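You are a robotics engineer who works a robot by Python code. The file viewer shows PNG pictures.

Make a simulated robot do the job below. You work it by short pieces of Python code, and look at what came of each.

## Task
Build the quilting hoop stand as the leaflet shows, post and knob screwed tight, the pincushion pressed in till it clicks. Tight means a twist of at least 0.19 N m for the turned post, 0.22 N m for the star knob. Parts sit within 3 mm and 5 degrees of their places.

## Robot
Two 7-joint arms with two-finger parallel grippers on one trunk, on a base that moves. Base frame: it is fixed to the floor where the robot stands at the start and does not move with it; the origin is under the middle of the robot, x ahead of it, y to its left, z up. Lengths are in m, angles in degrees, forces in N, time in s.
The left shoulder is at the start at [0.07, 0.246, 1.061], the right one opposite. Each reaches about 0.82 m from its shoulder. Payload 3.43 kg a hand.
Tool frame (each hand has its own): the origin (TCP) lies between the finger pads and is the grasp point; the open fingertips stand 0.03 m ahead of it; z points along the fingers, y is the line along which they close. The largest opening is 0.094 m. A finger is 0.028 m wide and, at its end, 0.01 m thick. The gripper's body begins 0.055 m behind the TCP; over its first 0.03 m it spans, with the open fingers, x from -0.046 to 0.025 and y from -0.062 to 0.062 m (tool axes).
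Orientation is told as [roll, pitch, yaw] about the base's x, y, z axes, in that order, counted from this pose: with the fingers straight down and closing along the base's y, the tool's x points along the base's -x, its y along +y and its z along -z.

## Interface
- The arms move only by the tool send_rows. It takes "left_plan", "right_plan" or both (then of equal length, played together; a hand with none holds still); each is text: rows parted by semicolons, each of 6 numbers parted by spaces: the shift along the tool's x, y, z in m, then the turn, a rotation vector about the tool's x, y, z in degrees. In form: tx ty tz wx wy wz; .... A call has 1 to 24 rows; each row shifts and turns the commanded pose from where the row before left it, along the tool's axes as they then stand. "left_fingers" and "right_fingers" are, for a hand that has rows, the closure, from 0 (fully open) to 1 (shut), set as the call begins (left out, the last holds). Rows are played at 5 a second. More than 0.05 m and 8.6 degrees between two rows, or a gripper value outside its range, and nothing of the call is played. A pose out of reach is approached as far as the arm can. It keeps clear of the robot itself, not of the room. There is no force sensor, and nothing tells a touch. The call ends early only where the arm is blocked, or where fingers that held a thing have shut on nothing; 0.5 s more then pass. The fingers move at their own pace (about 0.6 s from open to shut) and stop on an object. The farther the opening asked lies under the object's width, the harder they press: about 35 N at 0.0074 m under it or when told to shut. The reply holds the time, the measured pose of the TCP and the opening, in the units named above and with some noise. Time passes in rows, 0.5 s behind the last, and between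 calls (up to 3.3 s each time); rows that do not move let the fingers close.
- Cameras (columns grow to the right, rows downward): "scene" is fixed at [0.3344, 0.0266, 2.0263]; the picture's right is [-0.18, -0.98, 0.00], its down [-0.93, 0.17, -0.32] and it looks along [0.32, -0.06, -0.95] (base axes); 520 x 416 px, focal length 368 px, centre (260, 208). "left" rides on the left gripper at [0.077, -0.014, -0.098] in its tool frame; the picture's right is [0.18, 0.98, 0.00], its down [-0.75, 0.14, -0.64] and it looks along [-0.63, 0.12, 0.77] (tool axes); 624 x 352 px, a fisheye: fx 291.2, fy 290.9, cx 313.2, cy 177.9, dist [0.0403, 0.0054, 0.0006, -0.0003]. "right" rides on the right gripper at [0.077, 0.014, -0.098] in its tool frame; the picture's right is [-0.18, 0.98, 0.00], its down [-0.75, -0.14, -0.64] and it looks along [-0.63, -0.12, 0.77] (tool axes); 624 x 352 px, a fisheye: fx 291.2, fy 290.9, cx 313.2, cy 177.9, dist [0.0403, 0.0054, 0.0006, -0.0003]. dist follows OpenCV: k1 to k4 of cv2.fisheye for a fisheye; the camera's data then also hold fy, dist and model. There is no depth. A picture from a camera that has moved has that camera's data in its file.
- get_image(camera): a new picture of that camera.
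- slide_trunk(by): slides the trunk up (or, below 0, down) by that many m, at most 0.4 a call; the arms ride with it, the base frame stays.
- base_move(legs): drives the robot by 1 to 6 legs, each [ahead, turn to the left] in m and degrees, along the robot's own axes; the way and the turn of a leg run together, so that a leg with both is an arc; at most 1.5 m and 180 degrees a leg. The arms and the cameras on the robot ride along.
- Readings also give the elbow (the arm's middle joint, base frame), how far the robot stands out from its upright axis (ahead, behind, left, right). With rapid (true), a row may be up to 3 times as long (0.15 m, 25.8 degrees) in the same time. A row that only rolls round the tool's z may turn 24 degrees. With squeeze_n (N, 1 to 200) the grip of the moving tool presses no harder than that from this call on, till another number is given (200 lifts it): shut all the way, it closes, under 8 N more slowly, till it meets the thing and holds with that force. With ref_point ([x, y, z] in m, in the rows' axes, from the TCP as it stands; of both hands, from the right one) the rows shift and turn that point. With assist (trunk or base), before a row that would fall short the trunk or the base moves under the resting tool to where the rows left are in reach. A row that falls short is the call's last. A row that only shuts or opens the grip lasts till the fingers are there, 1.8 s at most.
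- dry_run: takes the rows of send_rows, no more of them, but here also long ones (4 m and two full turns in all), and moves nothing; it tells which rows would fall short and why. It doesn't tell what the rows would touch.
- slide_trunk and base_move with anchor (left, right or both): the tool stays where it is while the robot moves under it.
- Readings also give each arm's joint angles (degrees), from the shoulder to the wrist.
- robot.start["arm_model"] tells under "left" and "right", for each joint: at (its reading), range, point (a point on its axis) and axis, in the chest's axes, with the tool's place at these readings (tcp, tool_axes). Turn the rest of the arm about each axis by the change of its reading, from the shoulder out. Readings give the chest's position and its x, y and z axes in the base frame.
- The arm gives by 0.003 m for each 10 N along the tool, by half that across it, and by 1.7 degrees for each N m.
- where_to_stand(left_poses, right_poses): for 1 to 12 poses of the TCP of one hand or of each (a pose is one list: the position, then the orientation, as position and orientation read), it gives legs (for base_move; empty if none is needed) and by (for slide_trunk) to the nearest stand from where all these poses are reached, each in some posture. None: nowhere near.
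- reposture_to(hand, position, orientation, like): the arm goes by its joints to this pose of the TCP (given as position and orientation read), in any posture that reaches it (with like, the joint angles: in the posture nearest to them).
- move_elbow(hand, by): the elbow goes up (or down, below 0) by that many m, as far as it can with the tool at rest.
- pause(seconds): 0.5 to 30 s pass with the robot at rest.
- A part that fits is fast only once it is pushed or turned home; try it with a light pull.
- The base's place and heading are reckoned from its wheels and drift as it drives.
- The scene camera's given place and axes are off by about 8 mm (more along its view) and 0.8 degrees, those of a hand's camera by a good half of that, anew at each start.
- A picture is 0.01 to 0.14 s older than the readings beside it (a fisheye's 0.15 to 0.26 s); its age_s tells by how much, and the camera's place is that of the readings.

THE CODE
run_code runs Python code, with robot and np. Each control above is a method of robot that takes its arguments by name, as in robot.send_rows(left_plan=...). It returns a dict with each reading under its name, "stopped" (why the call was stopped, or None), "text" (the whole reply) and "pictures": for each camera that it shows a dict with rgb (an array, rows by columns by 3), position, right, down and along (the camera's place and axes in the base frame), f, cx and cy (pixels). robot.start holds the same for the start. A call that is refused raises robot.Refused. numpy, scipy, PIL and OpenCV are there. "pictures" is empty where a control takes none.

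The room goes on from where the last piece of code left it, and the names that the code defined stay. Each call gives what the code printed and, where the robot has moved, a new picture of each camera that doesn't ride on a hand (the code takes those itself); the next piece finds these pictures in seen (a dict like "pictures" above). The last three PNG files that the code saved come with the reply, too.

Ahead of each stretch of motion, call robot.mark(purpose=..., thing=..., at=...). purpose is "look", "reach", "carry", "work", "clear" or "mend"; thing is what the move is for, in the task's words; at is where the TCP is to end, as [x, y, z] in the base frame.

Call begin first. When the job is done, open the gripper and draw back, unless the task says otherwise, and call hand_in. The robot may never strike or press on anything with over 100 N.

Request:
begin()

```text
The code runs in /workdir/runs/start0.
time: 0.0
left_position: [0.5074, -0.0883, 1.0485]
left_orientation: [0.0, 0.0, 0.0]
left_opening: 0.0939
left_joint angles: [121.2, -6.1, 75.3, 56.4, 87.6, 114.4, -158.3]
left_elbow: [0.32, 0.1868, 1.2017]
right_position: [0.3543, -0.4793, 1.0378]
right_orientation: [-0.1, 0.0, 0.0]
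right_opening: 0.0942
right_joint angles: [169.6, -4.5, -45.0, 111.2, 33.2, -76.6, -27.6]
right_elbow: [0.145, -0.2422, 1.3451]
trunk travel left (down, up): [-0.641, 0.199]
robot x, y, heading: [-0.0029, -0.0015, -0.1]
stands out: [0.564, 0.272, 0.309, 0.541]
chest position: [-0.0005, 0.0005, 1.0604]
chest axes: [[1.0, 0.0, -0.0001], [0.0, 1.0, 0.0002], [0.0001, -0.0002, 1.0]]
at 0 s; pictures: scene
```

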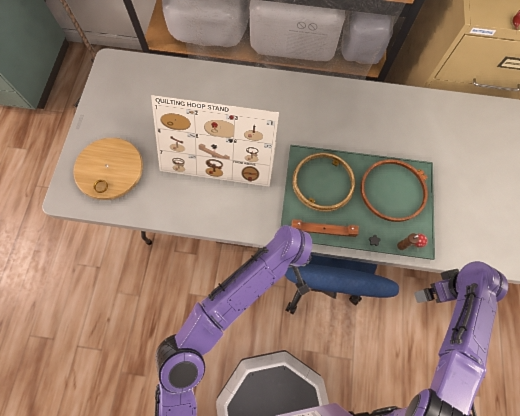

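```python
import numpy as np, cv2
from PIL import Image
print(robot.start.keys())
print(robot.start['arm_model'])
def save(p,name,crop=None,s=1):
    im=p['rgb'] if isinstance(p,dict) else p
    if crop: im=im[crop[1]:crop[3],crop[0]:crop[2]]
    if s!=1: im=cv2.resize(im,None,fx=s,fy=s,interpolation=cv2.INTER_CUBIC)
    Image.fromarray(im).save(name)
r=robot.get_image(camera='scene'); print(r['text']); sc=r['pictures']['scene']
print({k:v for k,v in sc.items() if k!='rgb'})
save(sc,'a.png',(30,60,460,300),3)
L=robot.get_image(camera='left')['pictures']['left']; save(L,'b.png',s=2)
print({k:v for k,v in L.items() if k!='rgb'})
R=robot.get_image(camera='right')['pictures']['right']; save(R,'c.png',s=2)
```

```text
dict_keys(['stopped', 'text', 'time', 'left_position', 'left_orientation', 'left_opening', 'left_joint angles', 'left_elbow', 'right_position', 'right_orientation', 'right_opening', 'right_joint angles', 'right_elbow', 'trunk travel left (down, up)', 'robot x, y, heading', 'stands out', 'chest position', 'chest axes', 'pictures', 'arm_model'])
{'left': {'at': [121.16, -6.09, 75.3, 56.42, 87.59, 114.39, -158.32], 'range': [[-66.0, 170.0], [-23.0, 147.0], [-147.0, 147.0], [2.0, 144.0], [-164.0, 164.0], [-164.0, 164.0], [-172.0, 172.0]], 'point': [[0.0699, 0.1772, 0.0], [0.0699, 0.2465, 0.0], [0.1438, 0.2372, 0.0447], [0.3175, 0.1872, 0.141], [0.3921, 0.1083, 0.1646], [0.5073, -0.0872, 0.1782], [0.5073, -0.0873, 0.1232]], 'axis': [[0.0, -1.0, 0.0002], [-0.5176, 0.0001, 0.8556], [-0.8508, 0.106, -0.5147], [0.5237, 0.2522, -0.8137], [-0.5069, 0.8599, -0.0597], [0.3197, 0.8048, 0.5001], [-0.0001, 0.0002, 1.0]], 'slides': [False, False, False, False, False, False, False], 'tcp': [0.5074, -0.0873, -0.0118], 'tool_axes': [[-1.0, -0.0001, -0.0001], [-0.0001, 1.0, -0.0002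], [0.0001, -0.0002, -1.0]]}, 'right': {'at': [169.6, -4.51, -45.01, 111.23, 33.18, -76.64, -27.61], 'range': [[-66.0, 170.0], [-23.0, 147.0], [-147.0, 147.0], [2.0, 144.0], [-164.0, 164.0], [-164.0, 164.0], [-172.0, 172.0]], 'point': [[0.0699, -0.1769, 0.0001], [0.0699, -0.2461, 0.0001], [0.0855, -0.2393, 0.0853], [0.1429, -0.2442, 0.2819], [0.2188, -0.323, 0.2629], [0.3535, -0.479, 0.1668], [0.3536, -0.479, 0.1118]], 'axis': [[0.0, -1.0, 0.0002], [0.9836, 0.0, -0.1804], [0.1798, 0.0788, 0.9805], [0.6856, 0.7047, -0.1824], [0.5924, -0.6858, -0.4228], [-0.4011, -0.7676, -0.4999], [0.0004, -0.0005, -1.0]], 'slides': [False, False, False, False, False, False, False], 'tcp': [0.3536, -0.4791, -0.0232], 'tool_axes': [[-1.0, 0.0, -0.0004], [0.0, 1.0, -0.0005], [0.0004, -0.0005, -1.0]]}}
taken
{'position': array([0.3344, 0.0266, 2.0263]), 'right': array([-0.178, -0.984,  0.   ]), 'down': array([-0.9311,  0.1685, -0.3234]), 'along': array([ 0.3182, -0.0576, -0.9463]), 'f': 367.7, 'cx': 260.0, 'cy': 208.0, 'age_s': 0.023}
{'position': array([ 0.4306, -0.1014,  1.1477]), 'right': array([-0.1843,  0.9829, -0.001 ]), 'down': array([0.753 , 0.1419, 0.6426]), 'along': array([ 0.6317,  0.1176, -0.7662]), 'f': 291.2, 'cx': 313.2, 'cy': 177.9, 'fy': 290.9, 'dist': array([ 0.0403,  0.0054,  0.0006, -0.0003]), 'model': 'fisheye', 'age_s': 0.18}
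at 0 s; pictures: a.png, b.png, c.png
```

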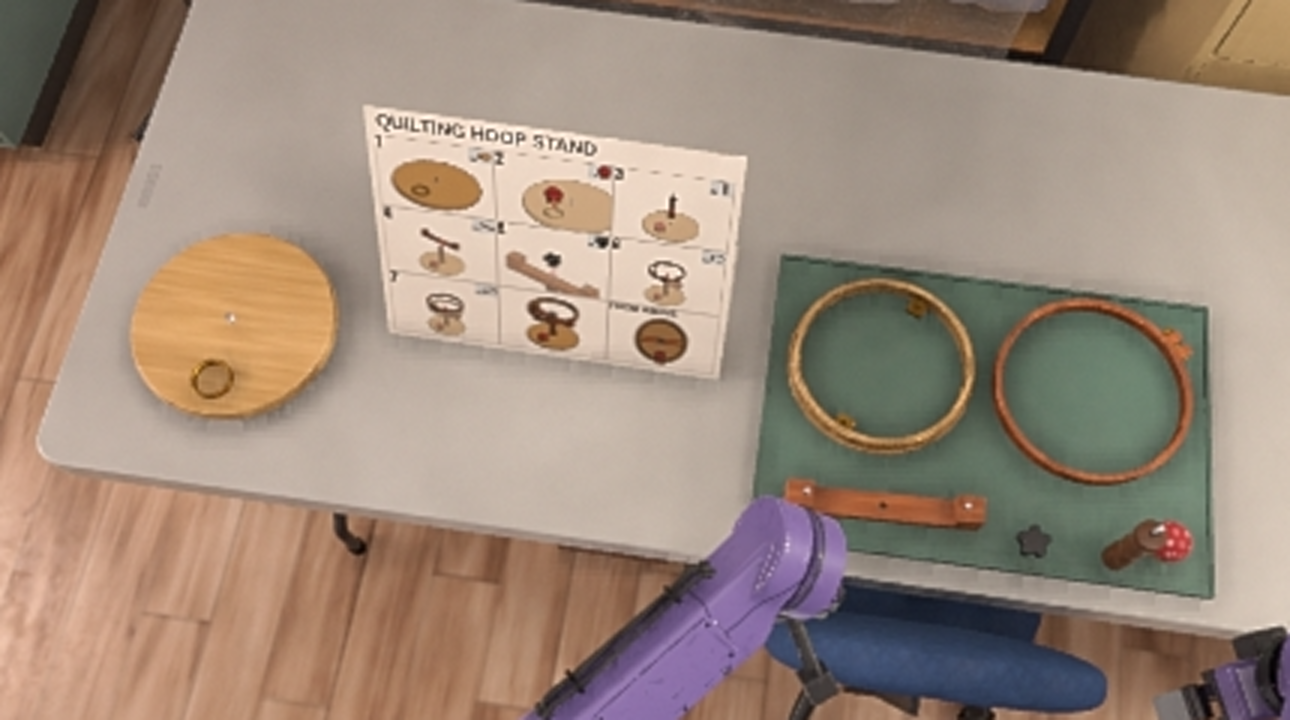

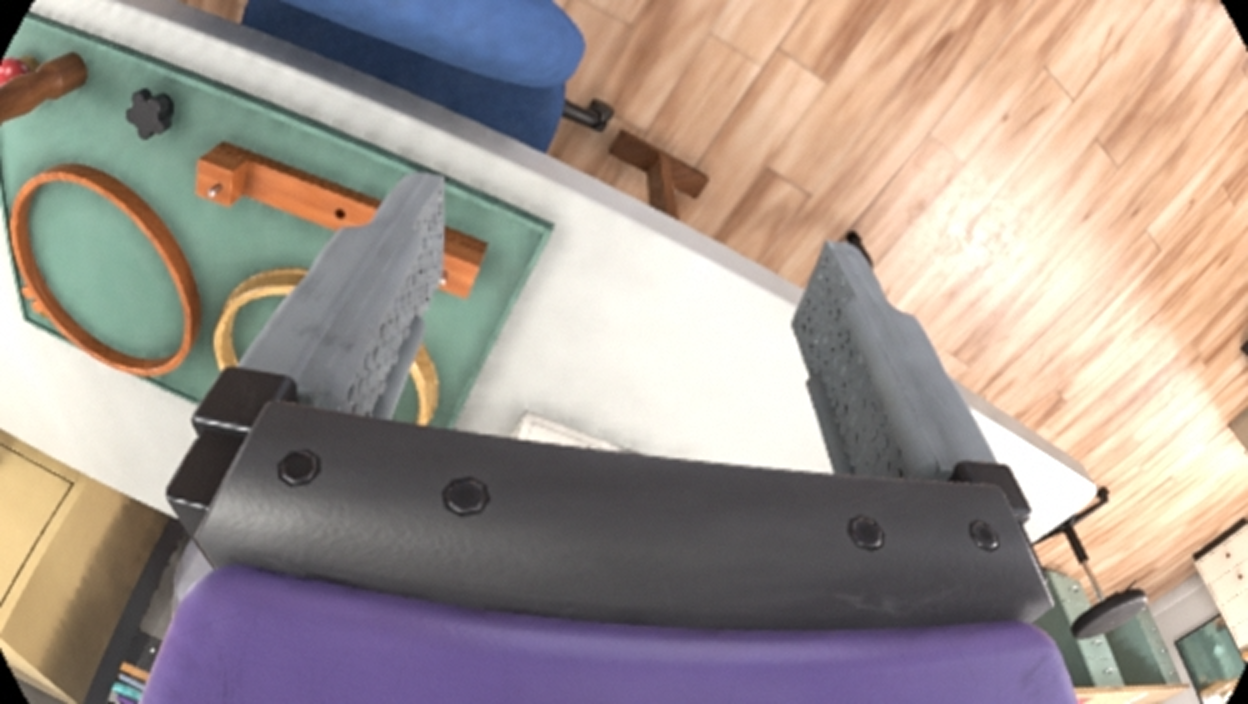

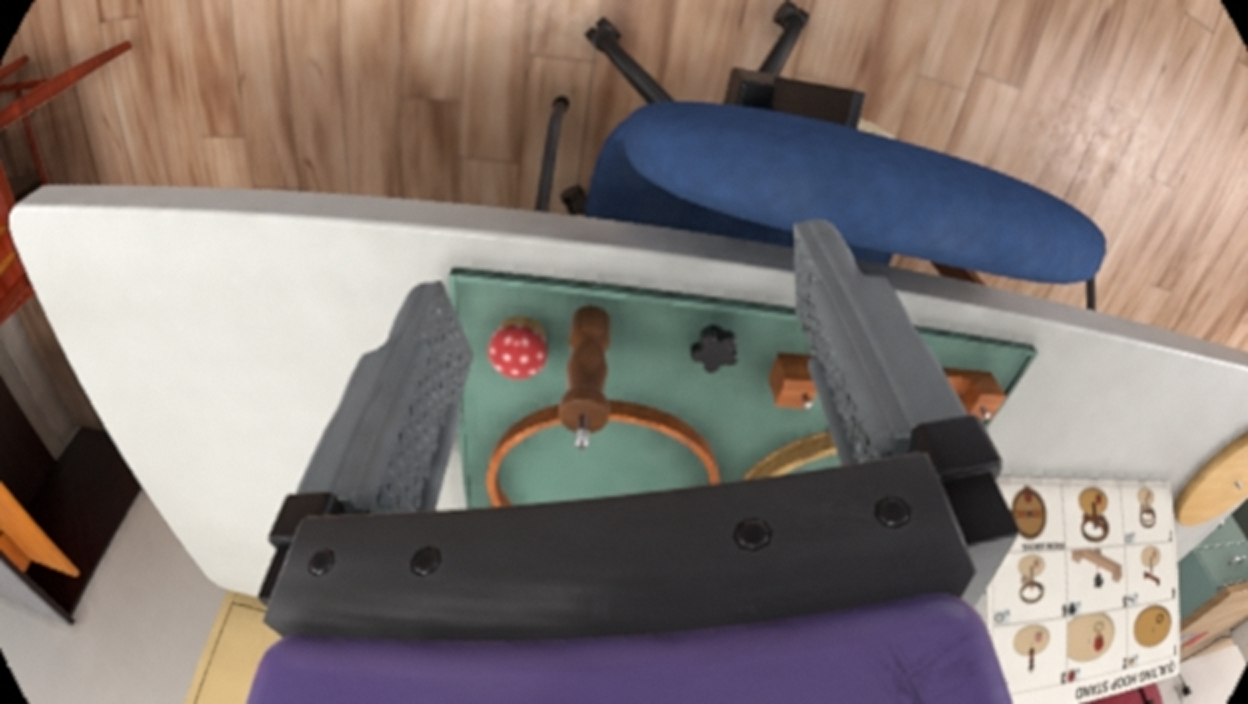

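```python
from scipy.spatial.transform import Rotation as Rot
def grab(cam,n=1):
    ps=[robot.get_image(camera=cam)['pictures'][cam] for _ in range(n)]
    p=dict(ps[-1]); p['rgb']=np.mean([q['rgb'].astype(float) for q in ps],0).round().astype(np.uint8)
    for k in ['position','right','down','along']: p[k]=np.mean([np.array(q[k]) for q in ps],0)
    return p
def ray(p,u,v):
    if p.get('model')=='fisheye':
        x=(u-p['cx'])/p['f']; y=(v-p['cy'])/p['fy']; td=np.hypot(x,y); th=td; k=p['dist']
        for _ in range(20):
            th=td/(1+k[0]*th**2+k[1]*th**4+k[2]*th**6+k[3]*th**8)
        s=np.sin(th)/max(td,1e-9); d=np.array([x*s,y*s,np.cos(th)])
    else:
        d=np.array([(u-p['cx'])/p['f'],(v-p['cy'])/p['f'],1]); d/=np.linalg.norm(d)
    w=d[0]*np.array(p['right'])+d[1]*np.array(p['down'])+d[2]*np.array(p['along'])
    return np.array(p['position']),w/np.linalg.norm(w)
def proj(p,X):
    X=np.atleast_2d(X)-np.array(p['position']); x=X@np.array(p['right']); y=X@np.array(p['down']); z=X@np.array(p['along'])
    if p.get('model')=='fisheye':
        r=np.hypot(x,y); th=np.arctan2(r,z); k=p['dist']; td=th*(1+k[0]*th**2+k[1]*th**4+k[2]*th**6+k[3]*th**8)
        o=np.c_[p['cx']+p['f']*td*x/np.maximum(r,1e-9),p['cy']+p['fy']*td*y/np.maximum(r,1e-9)]
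    else: o=np.c_[p['cx']+p['f']*x/z,p['cy']+p['f']*y/z]
    return o
def onz(p,u,v,z):
    o,d=ray(p,u,v); return o+d*(z-o[2])/d[2]
def tri(*obs):
    A=np.zeros((3,3)); b=np.zeros(3); rs=[ray(*o) for o in obs]
    for o,d in rs:
        M=np.eye(3)-np.outer(d,d); A+=M; b+=M@o
    X=np.linalg.solve(A,b)
    return X,[round(float(np.linalg.norm(np.cross(X-o,d))),4) for o,d in rs]
np.set_printoptions(precision=4,suppress=True)
S0=grab('scene',12); L0=grab('left',8); R0=grab('right',8)
save(S0,'a.png',(145,88,285,192),8)
im=cv2.resize(R0['rgb'][230:352,480:610],None,fx=8,fy=8,interpolation=cv2.INTER_CUBIC)[::-1,::-1]
Image.fromarray(im).save('b.png')
save(S0,'c.png',(275,138,445,268),7)
```

```text
at 0 s; pictures: a.png, b.png, c.png
```

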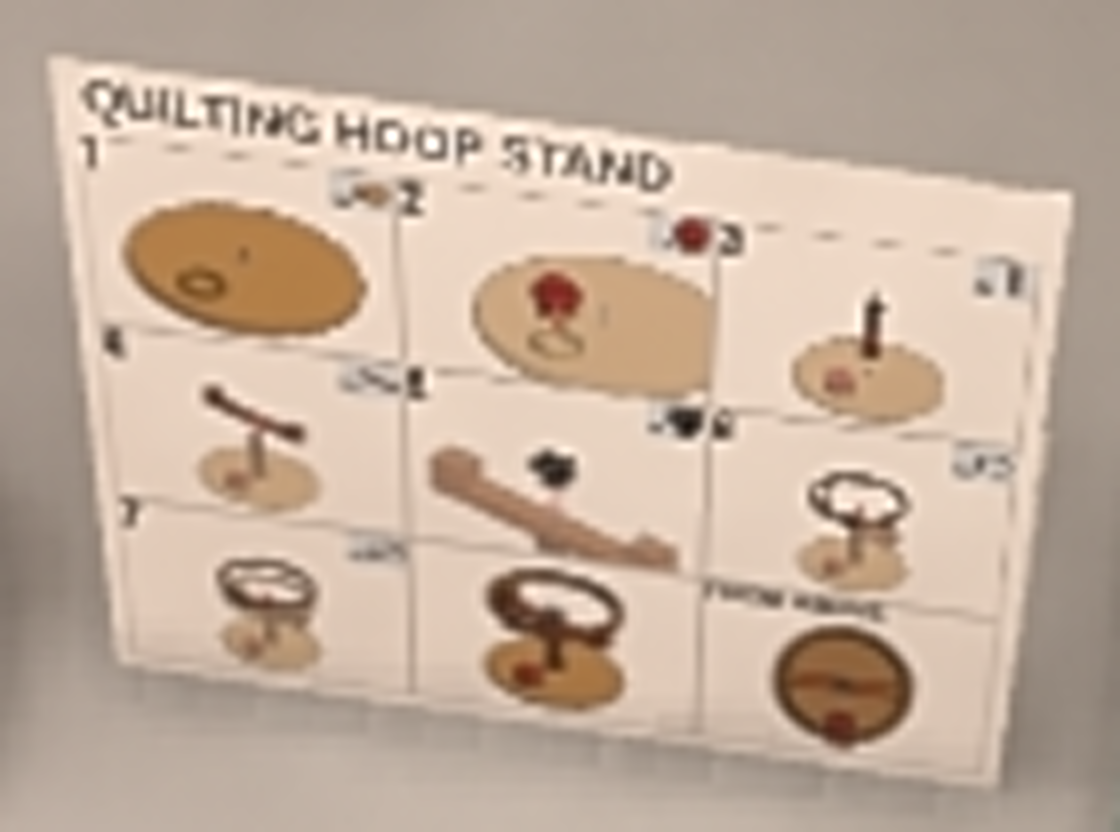

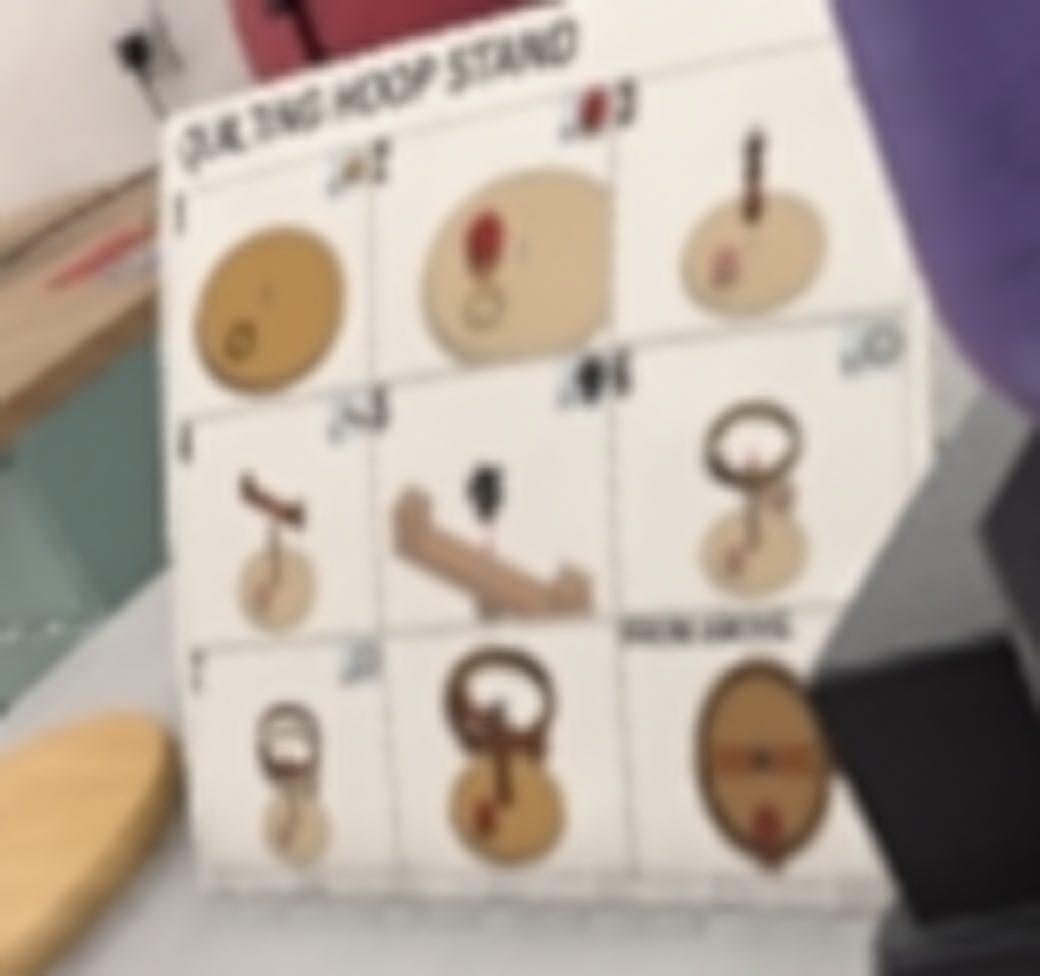

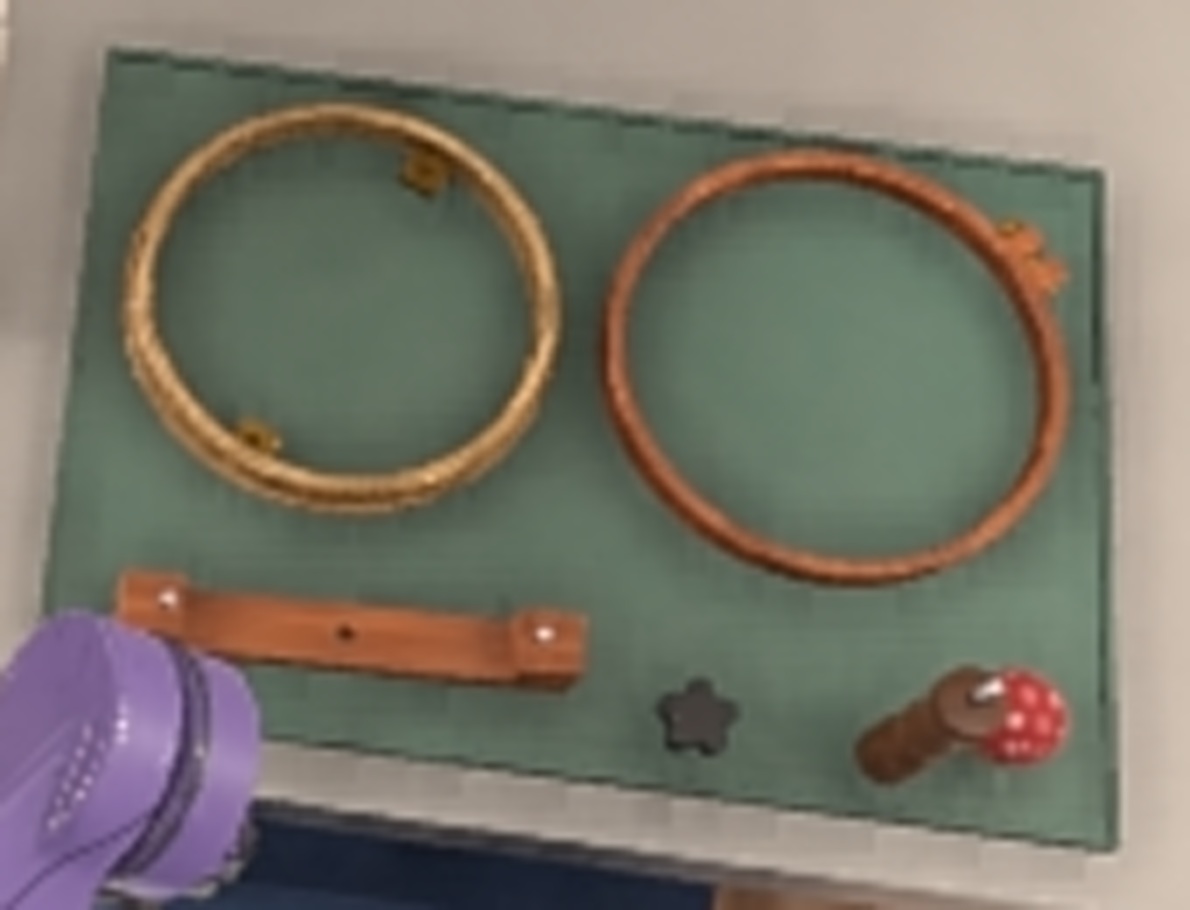

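```python
def grid(p,name,crop,s,step=10,pts=None):
    im=p['rgb'][crop[1]:crop[3],crop[0]:crop[2]]
    im=np.ascontiguousarray(cv2.resize(im,None,fx=s,fy=s,interpolation=cv2.INTER_CUBIC))
    if step:
      for u in range((crop[0]//step+1)*step,crop[2],step):
        x=int((u-crop[0]+.5)*s); cv2.line(im,(x,0),(x,8),(0,0,255),1); cv2.putText(im,str(u),(x-12,20),0,0.38,(0,0,255),1)
        for v in range((crop[1]//step+1)*step,crop[3],step):
            y=int((v-crop[1]+.5)*s); cv2.circle(im,(x,y),1,(0,0,255),-1)
      for v in range((crop[1]//step+1)*step,crop[3],step):
        y=int((v-crop[1]+.5)*s); cv2.line(im,(0,y),(8,y),(0,0,255),1); cv2.putText(im,str(v),(10,y+4),0,0.38,(0,0,255),1)
    if pts is not None:
        for u,v in pts:
            cv2.circle(im,(int(round((u-crop[0]+.5)*s-.5)),int(round((v-crop[1]+.5)*s-.5))),1,(0,255,255),-1)
    Image.fromarray(im).save(name)
grid(S0,'a.png',(275,138,445,268),7)
grid(R0,'b.png',(210,120,530,270),4,20)
grid(L0,'c.png',(0,0,290,220),4,20)
```

```text
at 0 s; pictures: a.png, b.png, c.png
```

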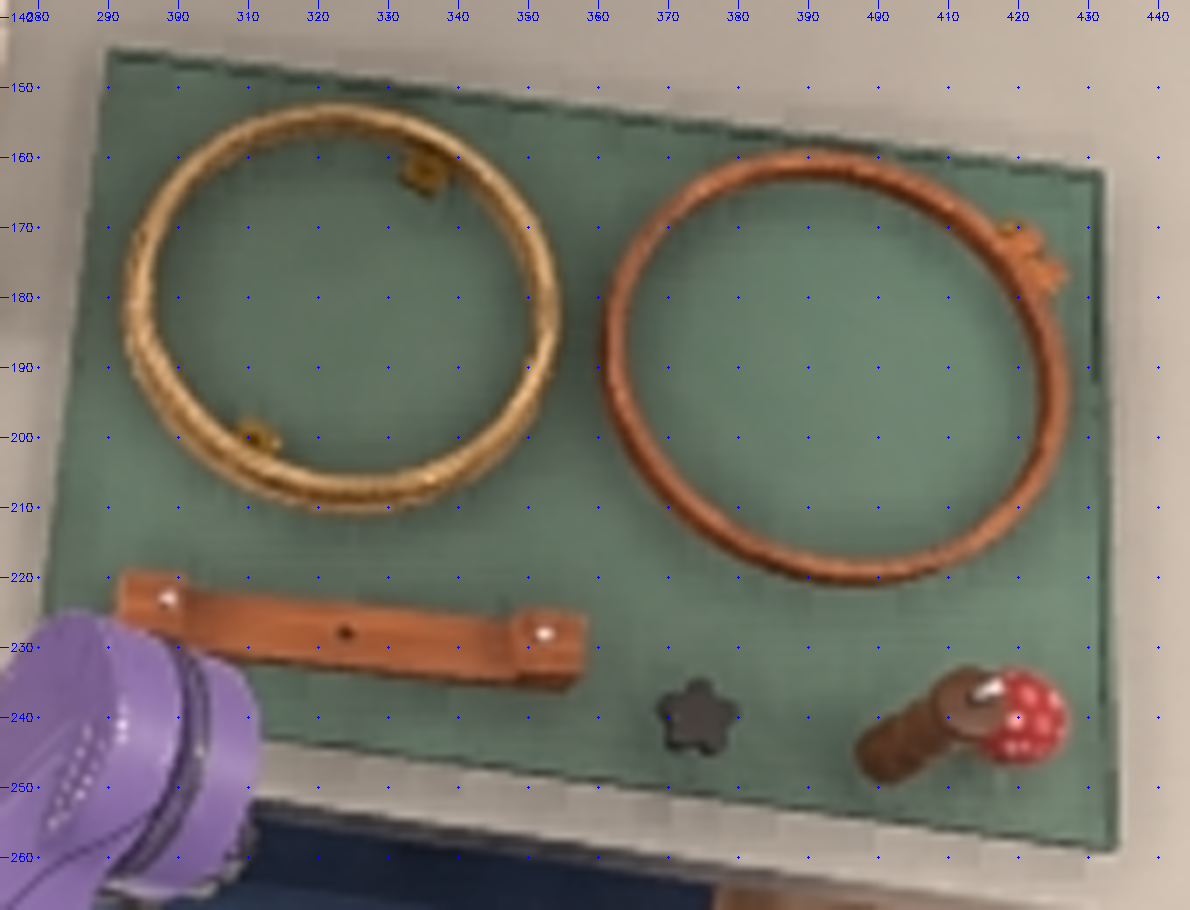

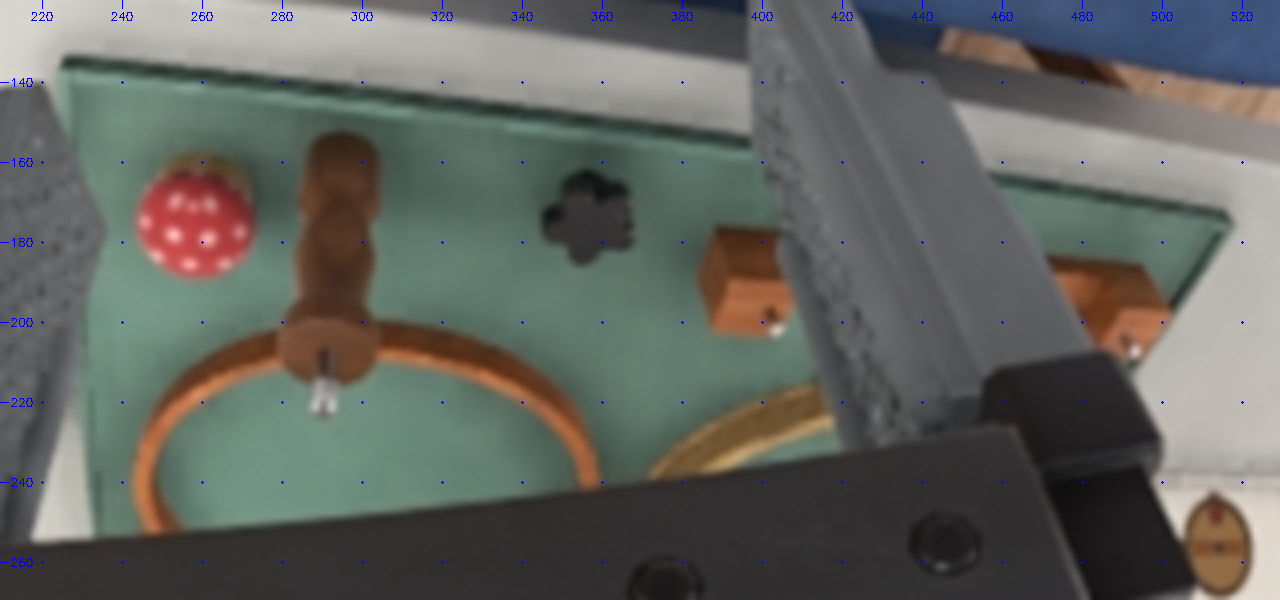

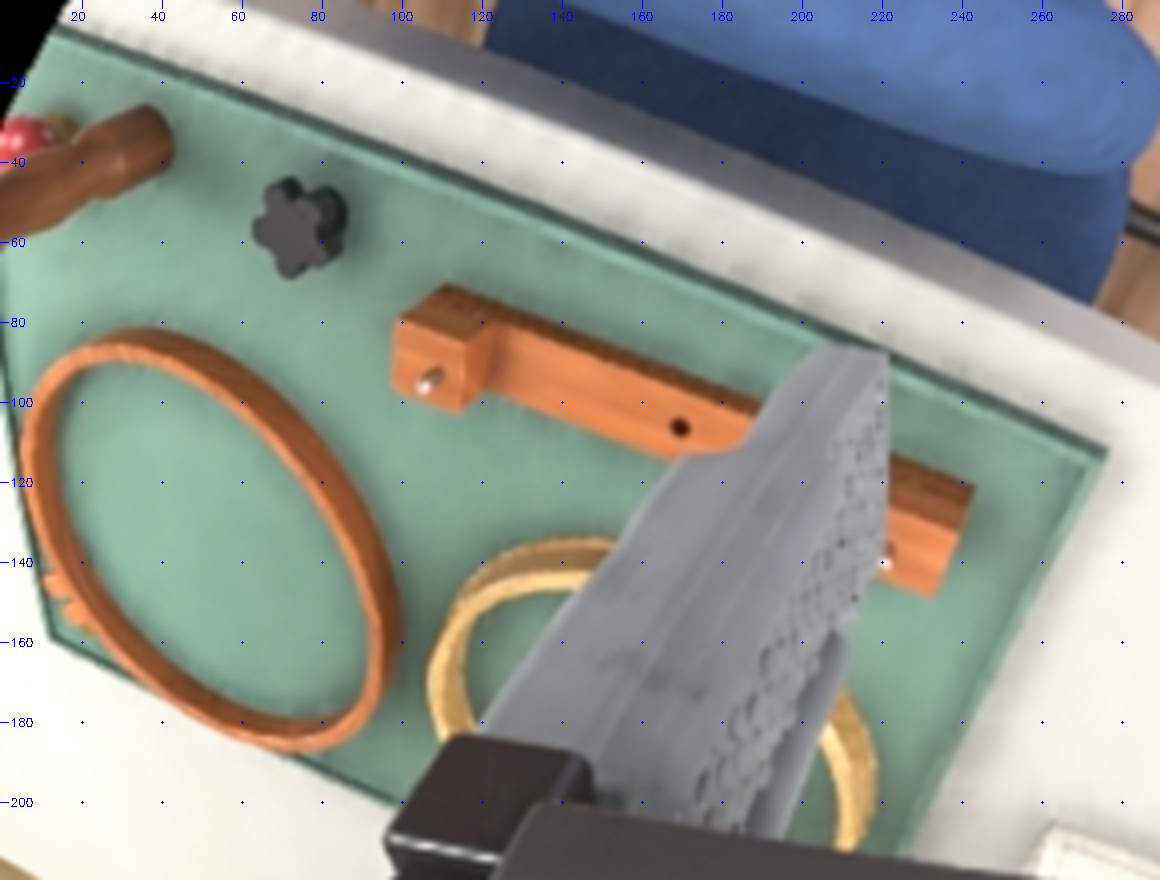

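```python
def g(crop,s): return lambda x,y:(crop[0]+(x+.5)/s-.5,crop[1]+(y+.5)/s-.5)
s_=g((275,138),7); r_=g((210,120),4); l_=g((0,0),4)
F={'pinR':[(S0,*s_(545,633)),(R0,*r_(776,329)),(L0,*l_(423,386))],
'pinL':[(S0,*s_(168,597)),(R0,*r_(1134,352)),(L0,*l_(884,563))],
'knob':[(S0,*s_(699,717)),(R0,*r_(588,227)),(L0,*l_(295,233))],
'hole':[(S0,*s_(346,633)),(L0,*l_(680,427))],
'cornerNR':[(S0,*s_(1117,851)),(R0,*r_(61,66))],
'cornerNL':[(L0,*l_(1108,452)),(R0,*r_(1232,218))],
'cornerFR':[(S0,*s_(1104,170)),(L0,*l_(47,640))],
'posttip':[(S0,*s_(997,685)),(R0,*r_(323,408))],
'posttop':[(S0,*s_(972,701)),(R0,*r_(328,352))],
'cush':[(S0,*s_(1020,717)),(R0,*r_(196,223))],
'postbot':[(S0,*s_(886,752)),(R0,*r_(342,160)),(L0,*l_(148,137))]}
for k,v in F.items(): print(k,*tri(*v), tri(*v[1:])[0] if len(v)==3 else '')
grid(S0,'a.png',(35,120,165,230),8)
grid(S0,'b.png',(0,0,520,416),2,40)
```

```text
pinR [ 0.6214 -0.3688  0.801 ] [0.0187, 0.0139, 0.0072] [ 0.6232 -0.3793  0.8025]
pinL [ 0.6796 -0.1884  0.7934] [0.0185, 0.0148, 0.0072] [ 0.682  -0.1976  0.7967]
knob [ 0.5707 -0.4393  0.7794] [0.0182, 0.015, 0.0053] [ 0.5738 -0.4505  0.7788]
hole [ 0.6281 -0.2586  0.8066] [0.0092, 0.0092] 
cornerNR [ 0.4682 -0.6222  0.7708] [0.0137, 0.0137] 
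cornerNL [ 0.6504 -0.1228  0.7491] [0.0087, 0.0087] 
cornerFR [ 0.8105 -0.7177  0.7833] [0.0074, 0.0074] 
posttip [ 0.5401 -0.5335  0.8871] [0.0127, 0.0127] 
posttop [ 0.54   -0.5326  0.8618] [0.0137, 0.0137] 
cush [ 0.5409 -0.5907  0.7817] [0.0133, 0.0133] 
postbot [ 0.5353 -0.531   0.7638] [0.0166, 0.0136, 0.0051] [ 0.5366 -0.5427  0.7619]
at 0 s; pictures: a.png, b.png
```

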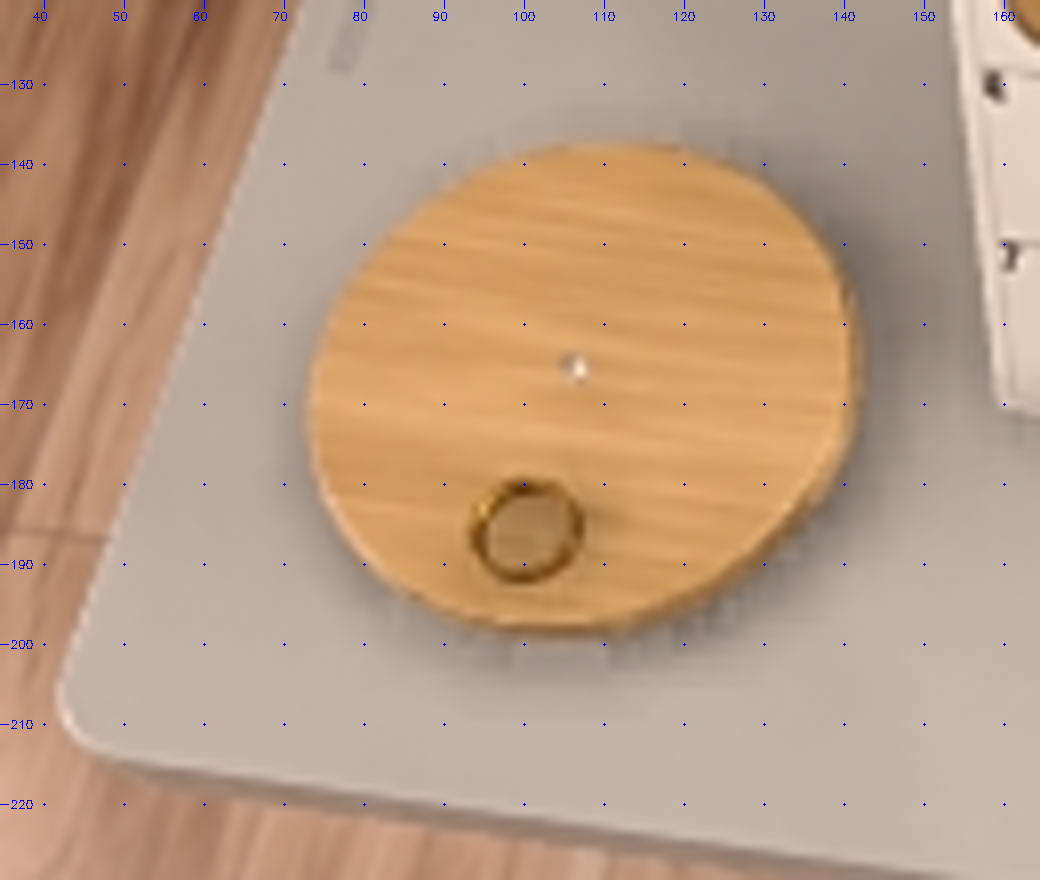

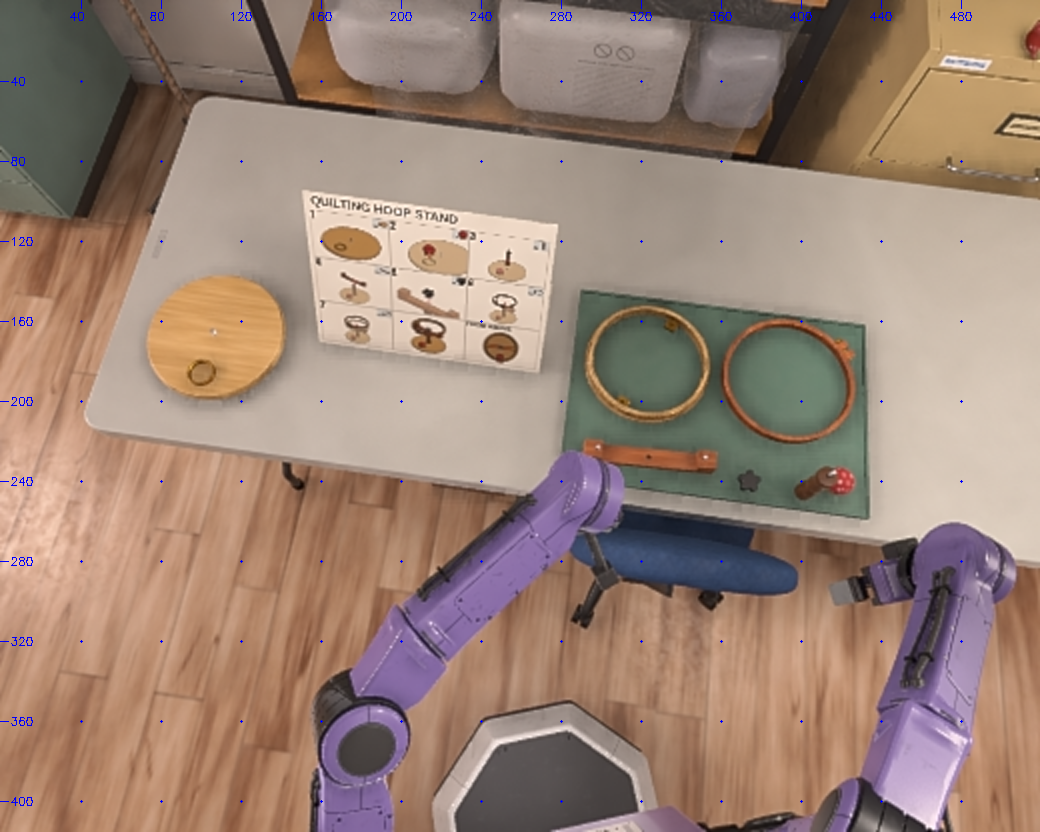

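```python
for n,u,v,z in [('disc',107.5,167.5,.77),('cup',100.5,186,.775),('discL',73,170,.77),('discR',141.5,165,.77),('tabNL',44,215,.75),('tabN',260,243,.75),('tabNR',519,281,.75),('tabFL',98,48,.75),('leafBL',159,170,.75),('leafBR',269.5,186,.75),('chairL',287,272,.8),('chairM',345,295,.8),('chairR',399,290,.8),('wheel',290,310,0.03),('wheel2',355,301,.03),('tabfoot',149,243,0.02),('basefront',284,350,.25),('basefront2',241,358,.25),('inner',323.5,181,.77),('outer',394,190,.77)]:
    print(n,onz(S0,u,v,z))
print('leafTL',tri((S0,151,95),(R0,610-160/8,352-110/8)))
print('leafBL',tri((S0,159,170.5),(R0,610-200/8,352-893/8)))
print('stud',tri((S0,106.5,165.5),(R0,619,242)))
print('chairtop',tri((S0,399,290),(R0,311,69)))
```

```text
disc [1.0167 0.4845 0.77  ]
cup [0.9434 0.5114 0.775 ]
discL [1.0293 0.6121 0.77  ]
discR [1.0043 0.3582 0.77  ]
tabNL [0.8772 0.7283 0.75  ]
tabN [ 0.6343 -0.0277  0.75  ]
tabNR [ 0.3445 -0.8793  0.75  ]
tabFL [1.6047 0.506  0.75  ]
leafBL [0.9822 0.2996 0.75  ]
leafBR [ 0.8429 -0.1016  0.75  ]
chairL [ 0.5094 -0.0964  0.8   ]
chairM [ 0.4024 -0.2674  0.8   ]
chairR [ 0.3865 -0.4454  0.8   ]
wheel [ 0.4219 -0.149   0.03  ]
wheel2 [ 0.4057 -0.4961  0.03  ]
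tabfoot [0.9161 0.5512 0.02  ]
basefront [ 0.2465 -0.0675  0.25  ]
basefront2 [0.248  0.1287 0.25  ]
inner [ 0.819  -0.3001  0.77  ]
outer [ 0.738  -0.5465  0.77  ]
leafTL (array([1.1387, 0.2328, 1.0106]), [0.0189, 0.0189])
leafBL (array([1.0021, 0.2912, 0.7398]), [0.0192, 0.0192])
stud (array([1.046 , 0.4799, 0.7654]), [0.0196, 0.0196])
chairtop (array([ 0.4002, -0.4845,  0.7275]), [0.0148, 0.0148])
at 0 s; pictures: none, as the robot has not moved
```

```python
ps=[robot.get_image(camera='right') for _ in range(6)]
print(ps[0].keys())
for q in ps: p=q['pictures']['right']; print(p['position'],p['right'],p['along'])
R_0=np.diag([-1.,1,-1])
def Rof(o): return Rot.from_euler('xyz',o,degrees=True).as_matrix()@R_0
def oof(R): return Rot.from_matrix(R@R_0).as_euler('xyz',degrees=True)
for h,p in (('left',L0),('right',R0)):
    Rt=Rof(robot.start[h+'_orientation']); pt=np.array(robot.start[h+'_position'])
    print(h,Rt.T@(p['position']-pt),Rt.T@p['right'],Rt.T@p['down'],Rt.T@p['along'])
    pts=[[x,y,z] for y in(-.047,.047) for x in (-.014,0,.014) for z in np.arange(-.03,.031,.01)]
    uv=proj(p,np.array(pts)@Rt.T+pt)
    grid(p,h+'.png',(130,70,490,250),4,20,uv)
print('wheelL',onz(L0,300,57,.03),'foot',onz(L0,308,72,.03),onz(L0,352,92,.03))
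print('wheelR',onz(R0,301,17,.03),onz(R0,396,8,.03),'redchair',onz(R0,64,23,0))
```

```text
dict_keys(['stopped', 'text', 'taken', 'pictures'])
[ 0.2777 -0.4655  1.1347] [ 0.1857  0.9826 -0.0007] [ 0.6312 -0.1198 -0.7663]
[ 0.2777 -0.4655  1.1347] [ 0.1857  0.9826 -0.0007] [ 0.6312 -0.1198 -0.7663]
[ 0.2777 -0.4655  1.1347] [ 0.1857  0.9826 -0.0007] [ 0.6312 -0.1198 -0.7663]
[ 0.2777 -0.4655  1.1347] [ 0.1857  0.9826 -0.0007] [ 0.6312 -0.1198 -0.7663]
[ 0.2777 -0.4655  1.1347] [ 0.1857  0.9826 -0.0007] [ 0.6312 -0.1198 -0.7663]
[ 0.2777 -0.4655  1.1347] [ 0.1857  0.9826 -0.0007] [ 0.6312 -0.1198 -0.7663]
left [ 0.0768 -0.0131 -0.0992] [0.1843 0.9829 0.001 ] [-0.753   0.1419 -0.6426] [-0.6317  0.1176  0.7662]
right [ 0.0766  0.0136 -0.0969] [-0.1857  0.9826 -0.001 ] [-0.7531 -0.1429 -0.6423] [-0.6312 -0.1185  0.7665]
wheelL [ 0.7619 -0.0924  0.03  ] foot [ 0.8179 -0.0509  0.03  ] [0.8685 0.142  0.03  ]
wheelR [ 0.4348 -0.5407  0.03  ] [ 0.4523 -0.1937  0.03  ] redchair [ 0.1209 -1.5666  0.    ]
at 0 s; pictures: left.png, right.png
```

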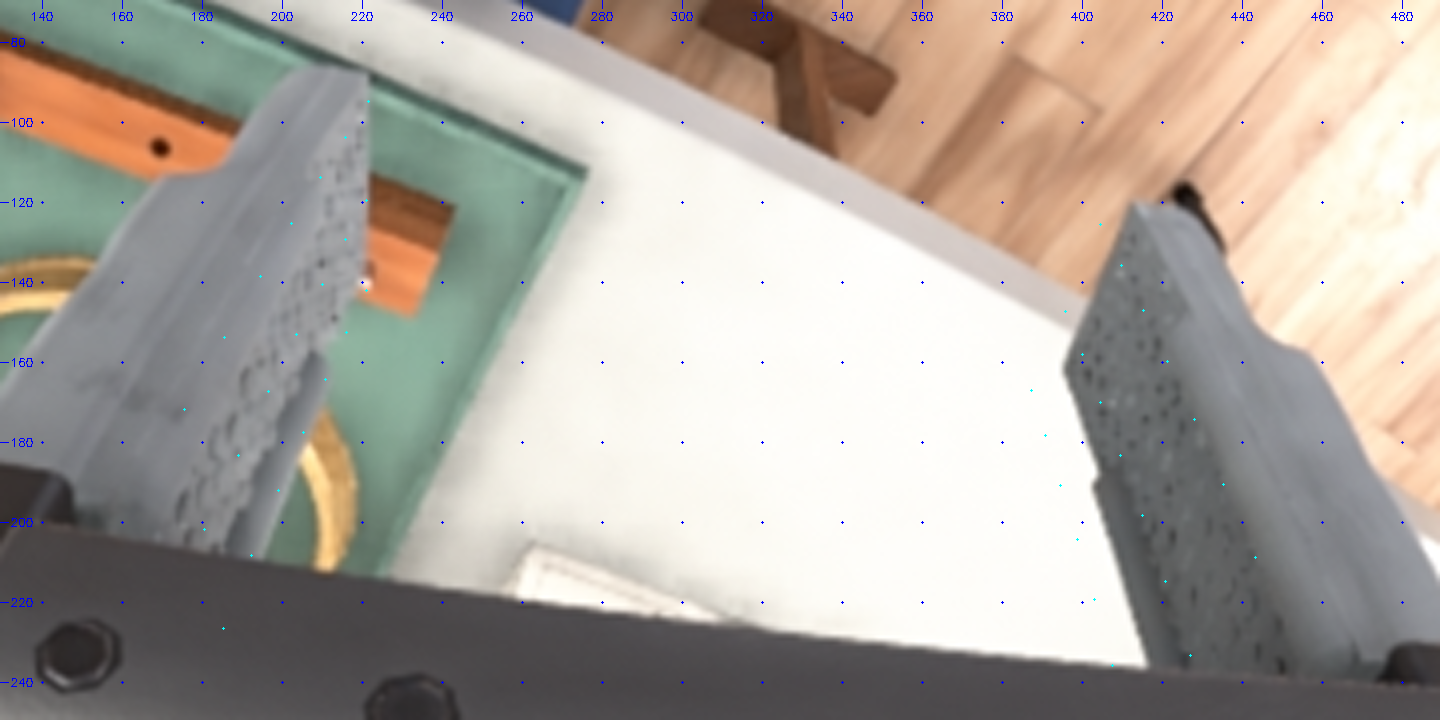

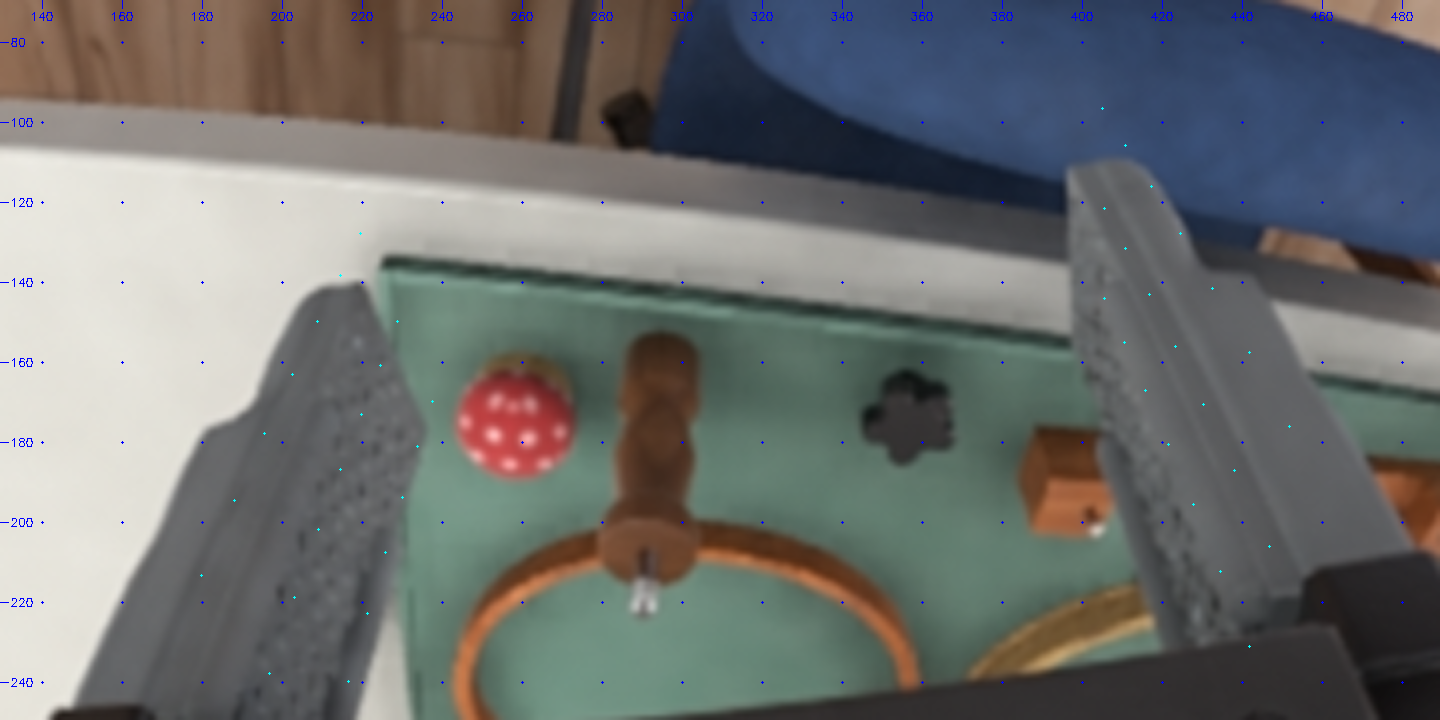

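```python
from scipy.spatial.transform import Slerp
from scipy.optimize import least_squares
last=dict(robot.start)
cmd={h:[np.array(last[h+'_position']),Rof([0,0,0])] for h in('left','right')}
cmd['right'][0]=np.array([0.354,-0.4792,1.0375]); cmd['left'][0]=np.array([0.5074,-0.0877,1.049])
def rows_from(p0,R0_,poses):
    rows=[];p,R=p0,R0_
    for q,Q in poses:
        rows.append(np.r_[R.T@(q-p),Rot.from_matrix(R.T@Q).as_rotvec(degrees=True)]); p,R=q,Q
    return rows
def txt(rows): return '; '.join(' '.join('%.5f'%v for v in r) for r in rows)
def path(h,wps,n=None,vs=.04,ws=7.5,ease=True,start=None):
    # wps: list of (pos, orientation or None); corners rounded, eased ends
    st=start or cmd[h]
    P=[st[0]];Q=[st[1]]
    for p,o in wps:
        P.append(np.array(p,float)); Q.append(Q[-1] if o is None else (o if np.shape(o)==(3,3) else Rof(o)))
    d=[max(np.linalg.norm(P[i+1]-P[i])/vs,np.degrees(Rot.from_matrix(Q[i].T@Q[i+1]).magnitude())/ws,1e-6) for i in range(len(wps))]
    s=np.r_[0,np.cumsum(d)]
    if n is None: n=int(np.ceil(s[-1]+(1.6 if ease else 0)))
    w=np.ones(n)
    if ease and n>=3:
        w[0]=.5; w[-1]=.35
        if n>=5: w[1]=.85; w[-2]=.7
    t=np.minimum(np.cumsum(w)/w.sum()*s[-1],s[-1])
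    sl=Slerp(s,Rot.from_matrix(np.array(Q))); P=np.array(P)
    return [(np.array([np.interp(x,s,P[:,k]) for k in range(3)]),sl(x).as_matrix()) for x in t]
def show(r,hs=('left','right')):
    print('t',r.get('time'),'stopped',r['stopped'],'base',r.get('robot x, y, heading'),'chest z',r['chest position'][2])
    for h in hs: print(' ',h,r[h+'_position'],r[h+'_orientation'],r[h+'_opening'],r[h+'_joint angles'],'| cmd',cmd[h][0],oof(cmd[h][1]).round(2))
def play(plans,fing={},**kw):
    global last
    n=len(next(iter(plans.values())))
    for a in range(0,n,24):
        args=dict(kw)
        for h,ps in plans.items():
            args[h+'_plan']=txt(rows_from(*cmd[h],ps[a:a+24]))
            if fing.get(h) is not None: args[h+'_fingers']=fing[h]
        r=robot.send_rows(**args); last=r
        for h,ps in plans.items(): cmd[h]=list(ps[a:a+24][-1])
        if r['stopped']: print(r['text']); break
    show(r,list(plans)); return r
def go(h,wps,f=None,n=None,vs=.04,ws=7.5,ease=True,**kw): return play({h:path(h,wps,n,vs,ws,ease)},{h:f},**kw)
def dry(h,wps):
    ps=[];R=cmd[h][1]
    for p,o in wps:
        R=R if o is None else (o if np.shape(o)==(3,3) else Rof(o)); ps.append((np.array(p,float),R))
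    print(robot.dry_run(**{h+'_plan':txt(rows_from(*cmd[h],ps))})['text'])
def clo(w): return float(np.clip(1-w/.094,0,1))
V={}; stand=0
def reg(p,name,cam):
    p['cam']=cam;p['stand']=stand;p['name']=name
    if cam!='scene': p['open']=last[cam+'_opening']; p['tcp_read']=(np.array(last[cam+'_position']),last[cam+'_orientation']); p['cmd']=list(cmd[cam])
    V[name]=p; return p
def view(name,cam,n=5): return reg(grab(cam,n),name,cam)
reg(S0,'S0','scene');reg(L0,'L0','left');reg(R0,'R0','right')
dry('right',[((.49,-.53,.975),(0,0,-18)),((.537,-.543,.93),(0,0,-30)),((.537,-.543,.845),None)])
robot.mark(purpose='reach',thing='turned post',at=[.537,-.543,.845])
r=go('right',[((.49,-.53,.975),(0,0,-18))],f=clo(.075))
print(r['text']); print(r['pictures'].keys())
R1=view('R1','right'); print(R1['position'])
grid(R1,'a.png',(0,0,624,352),2,40)
```

```text
every row is in reach
t 1.9 stopped None base [-0.0029, -0.0015, -0.1] chest z 1.0604
  right [0.4895, -0.5322, 0.9746] [-0.2, 0.0, -17.8] 0.0748 [140.1, 5.9, -44.0, 80.2, 47.5, -80.0, -8.4] | cmd [ 0.49  -0.53   0.975] [  0.   0. -18.]
time: 1.9
left_position: [0.5075, -0.0885, 1.0485]
left_orientation: [0.0, 0.0, 0.0]
left_opening: 0.0939
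left_joint angles: [121.1, -6.2, 75.3, 56.3, 87.6, 114.4, -158.4]
left_elbow: [0.32, 0.1868, 1.2017]
right_position: [0.4895, -0.5322, 0.9746]
right_orientation: [-0.2, 0.0, -17.8]
right_opening: 0.0748
right_joint angles: [140.1, 5.9, -44.0, 80.2, 47.5, -80.0, -8.4]
right_elbow: [0.2663, -0.2963, 1.2665]
right joints allow a turn about the tool's z of: [190.0, -220.0]
trunk travel left (down, up): [-0.641, 0.199]
robot x, y, heading: [-0.0029, -0.0015, -0.1]
stands out: [0.564, 0.272, 0.309, 0.588]
chest position: [-0.0005, 0.0005, 1.0604]
chest axes: [[1.0, 0.0, -0.0001], [0.0, 1.0, 0.0001], [0.0001, -0.0001, 1.0]]
dict_keys([])
[ 0.4202 -0.4932  1.0735]
at 2 s; pictures: scene, a.png
```

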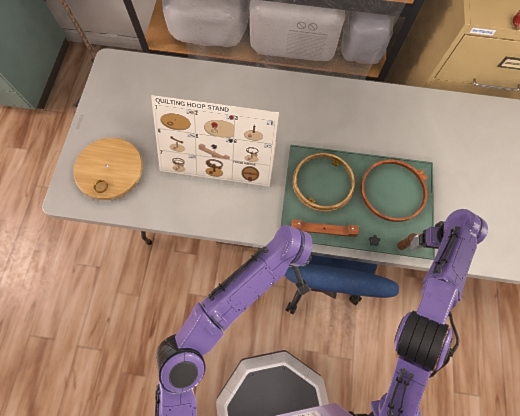

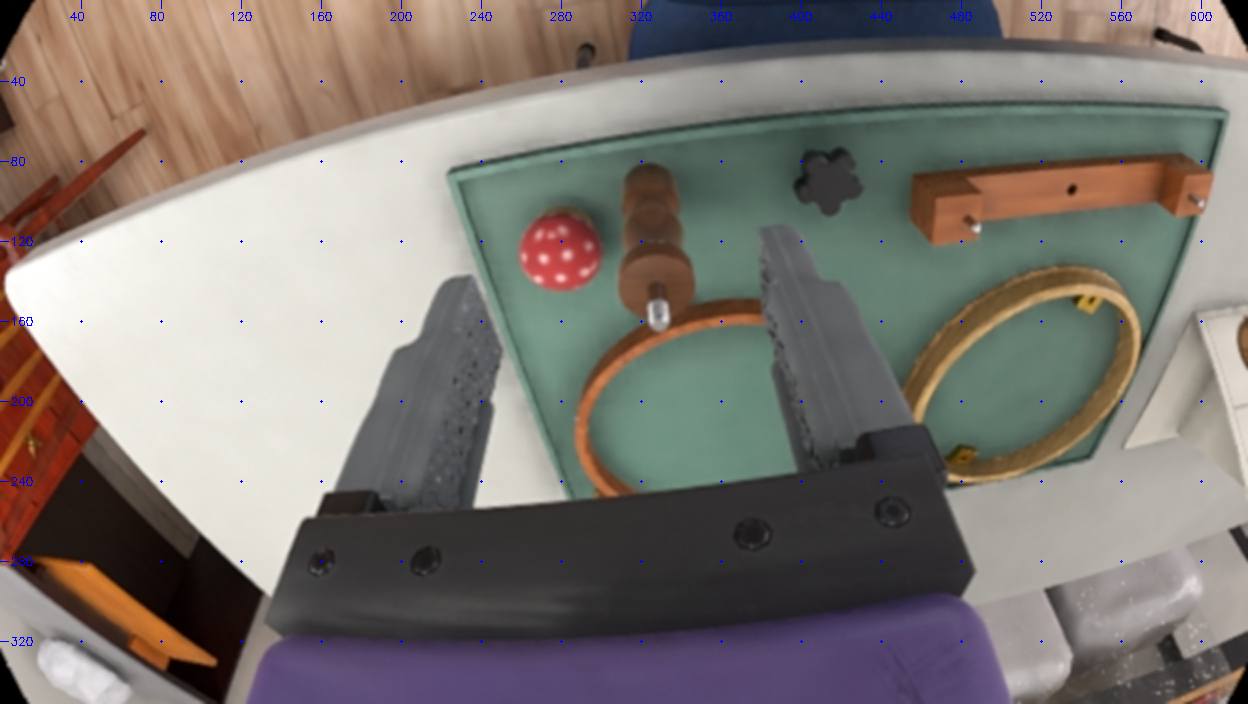

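```python
L1=view('L1','left',2); print(L1['position'],L1['right'],L1['along']); print(L0['position'],L0['right'],L0['along'])
grid(R1,'a.png',(200,60,440,200),6,20)
grid(R1,'b.png',(424,40,624,250),5,20)
grid(R0,'c.png',(200,100,440,240),6,20)
```

```text
[ 0.4307 -0.1015  1.1476] [-0.1842  0.9829 -0.001 ] [ 0.6318  0.1177 -0.7661]
[ 0.4306 -0.1014  1.1477] [-0.1843  0.9829 -0.001 ] [ 0.6317  0.1176 -0.7662]
at 2 s; pictures: a.png, b.png, c.png
```

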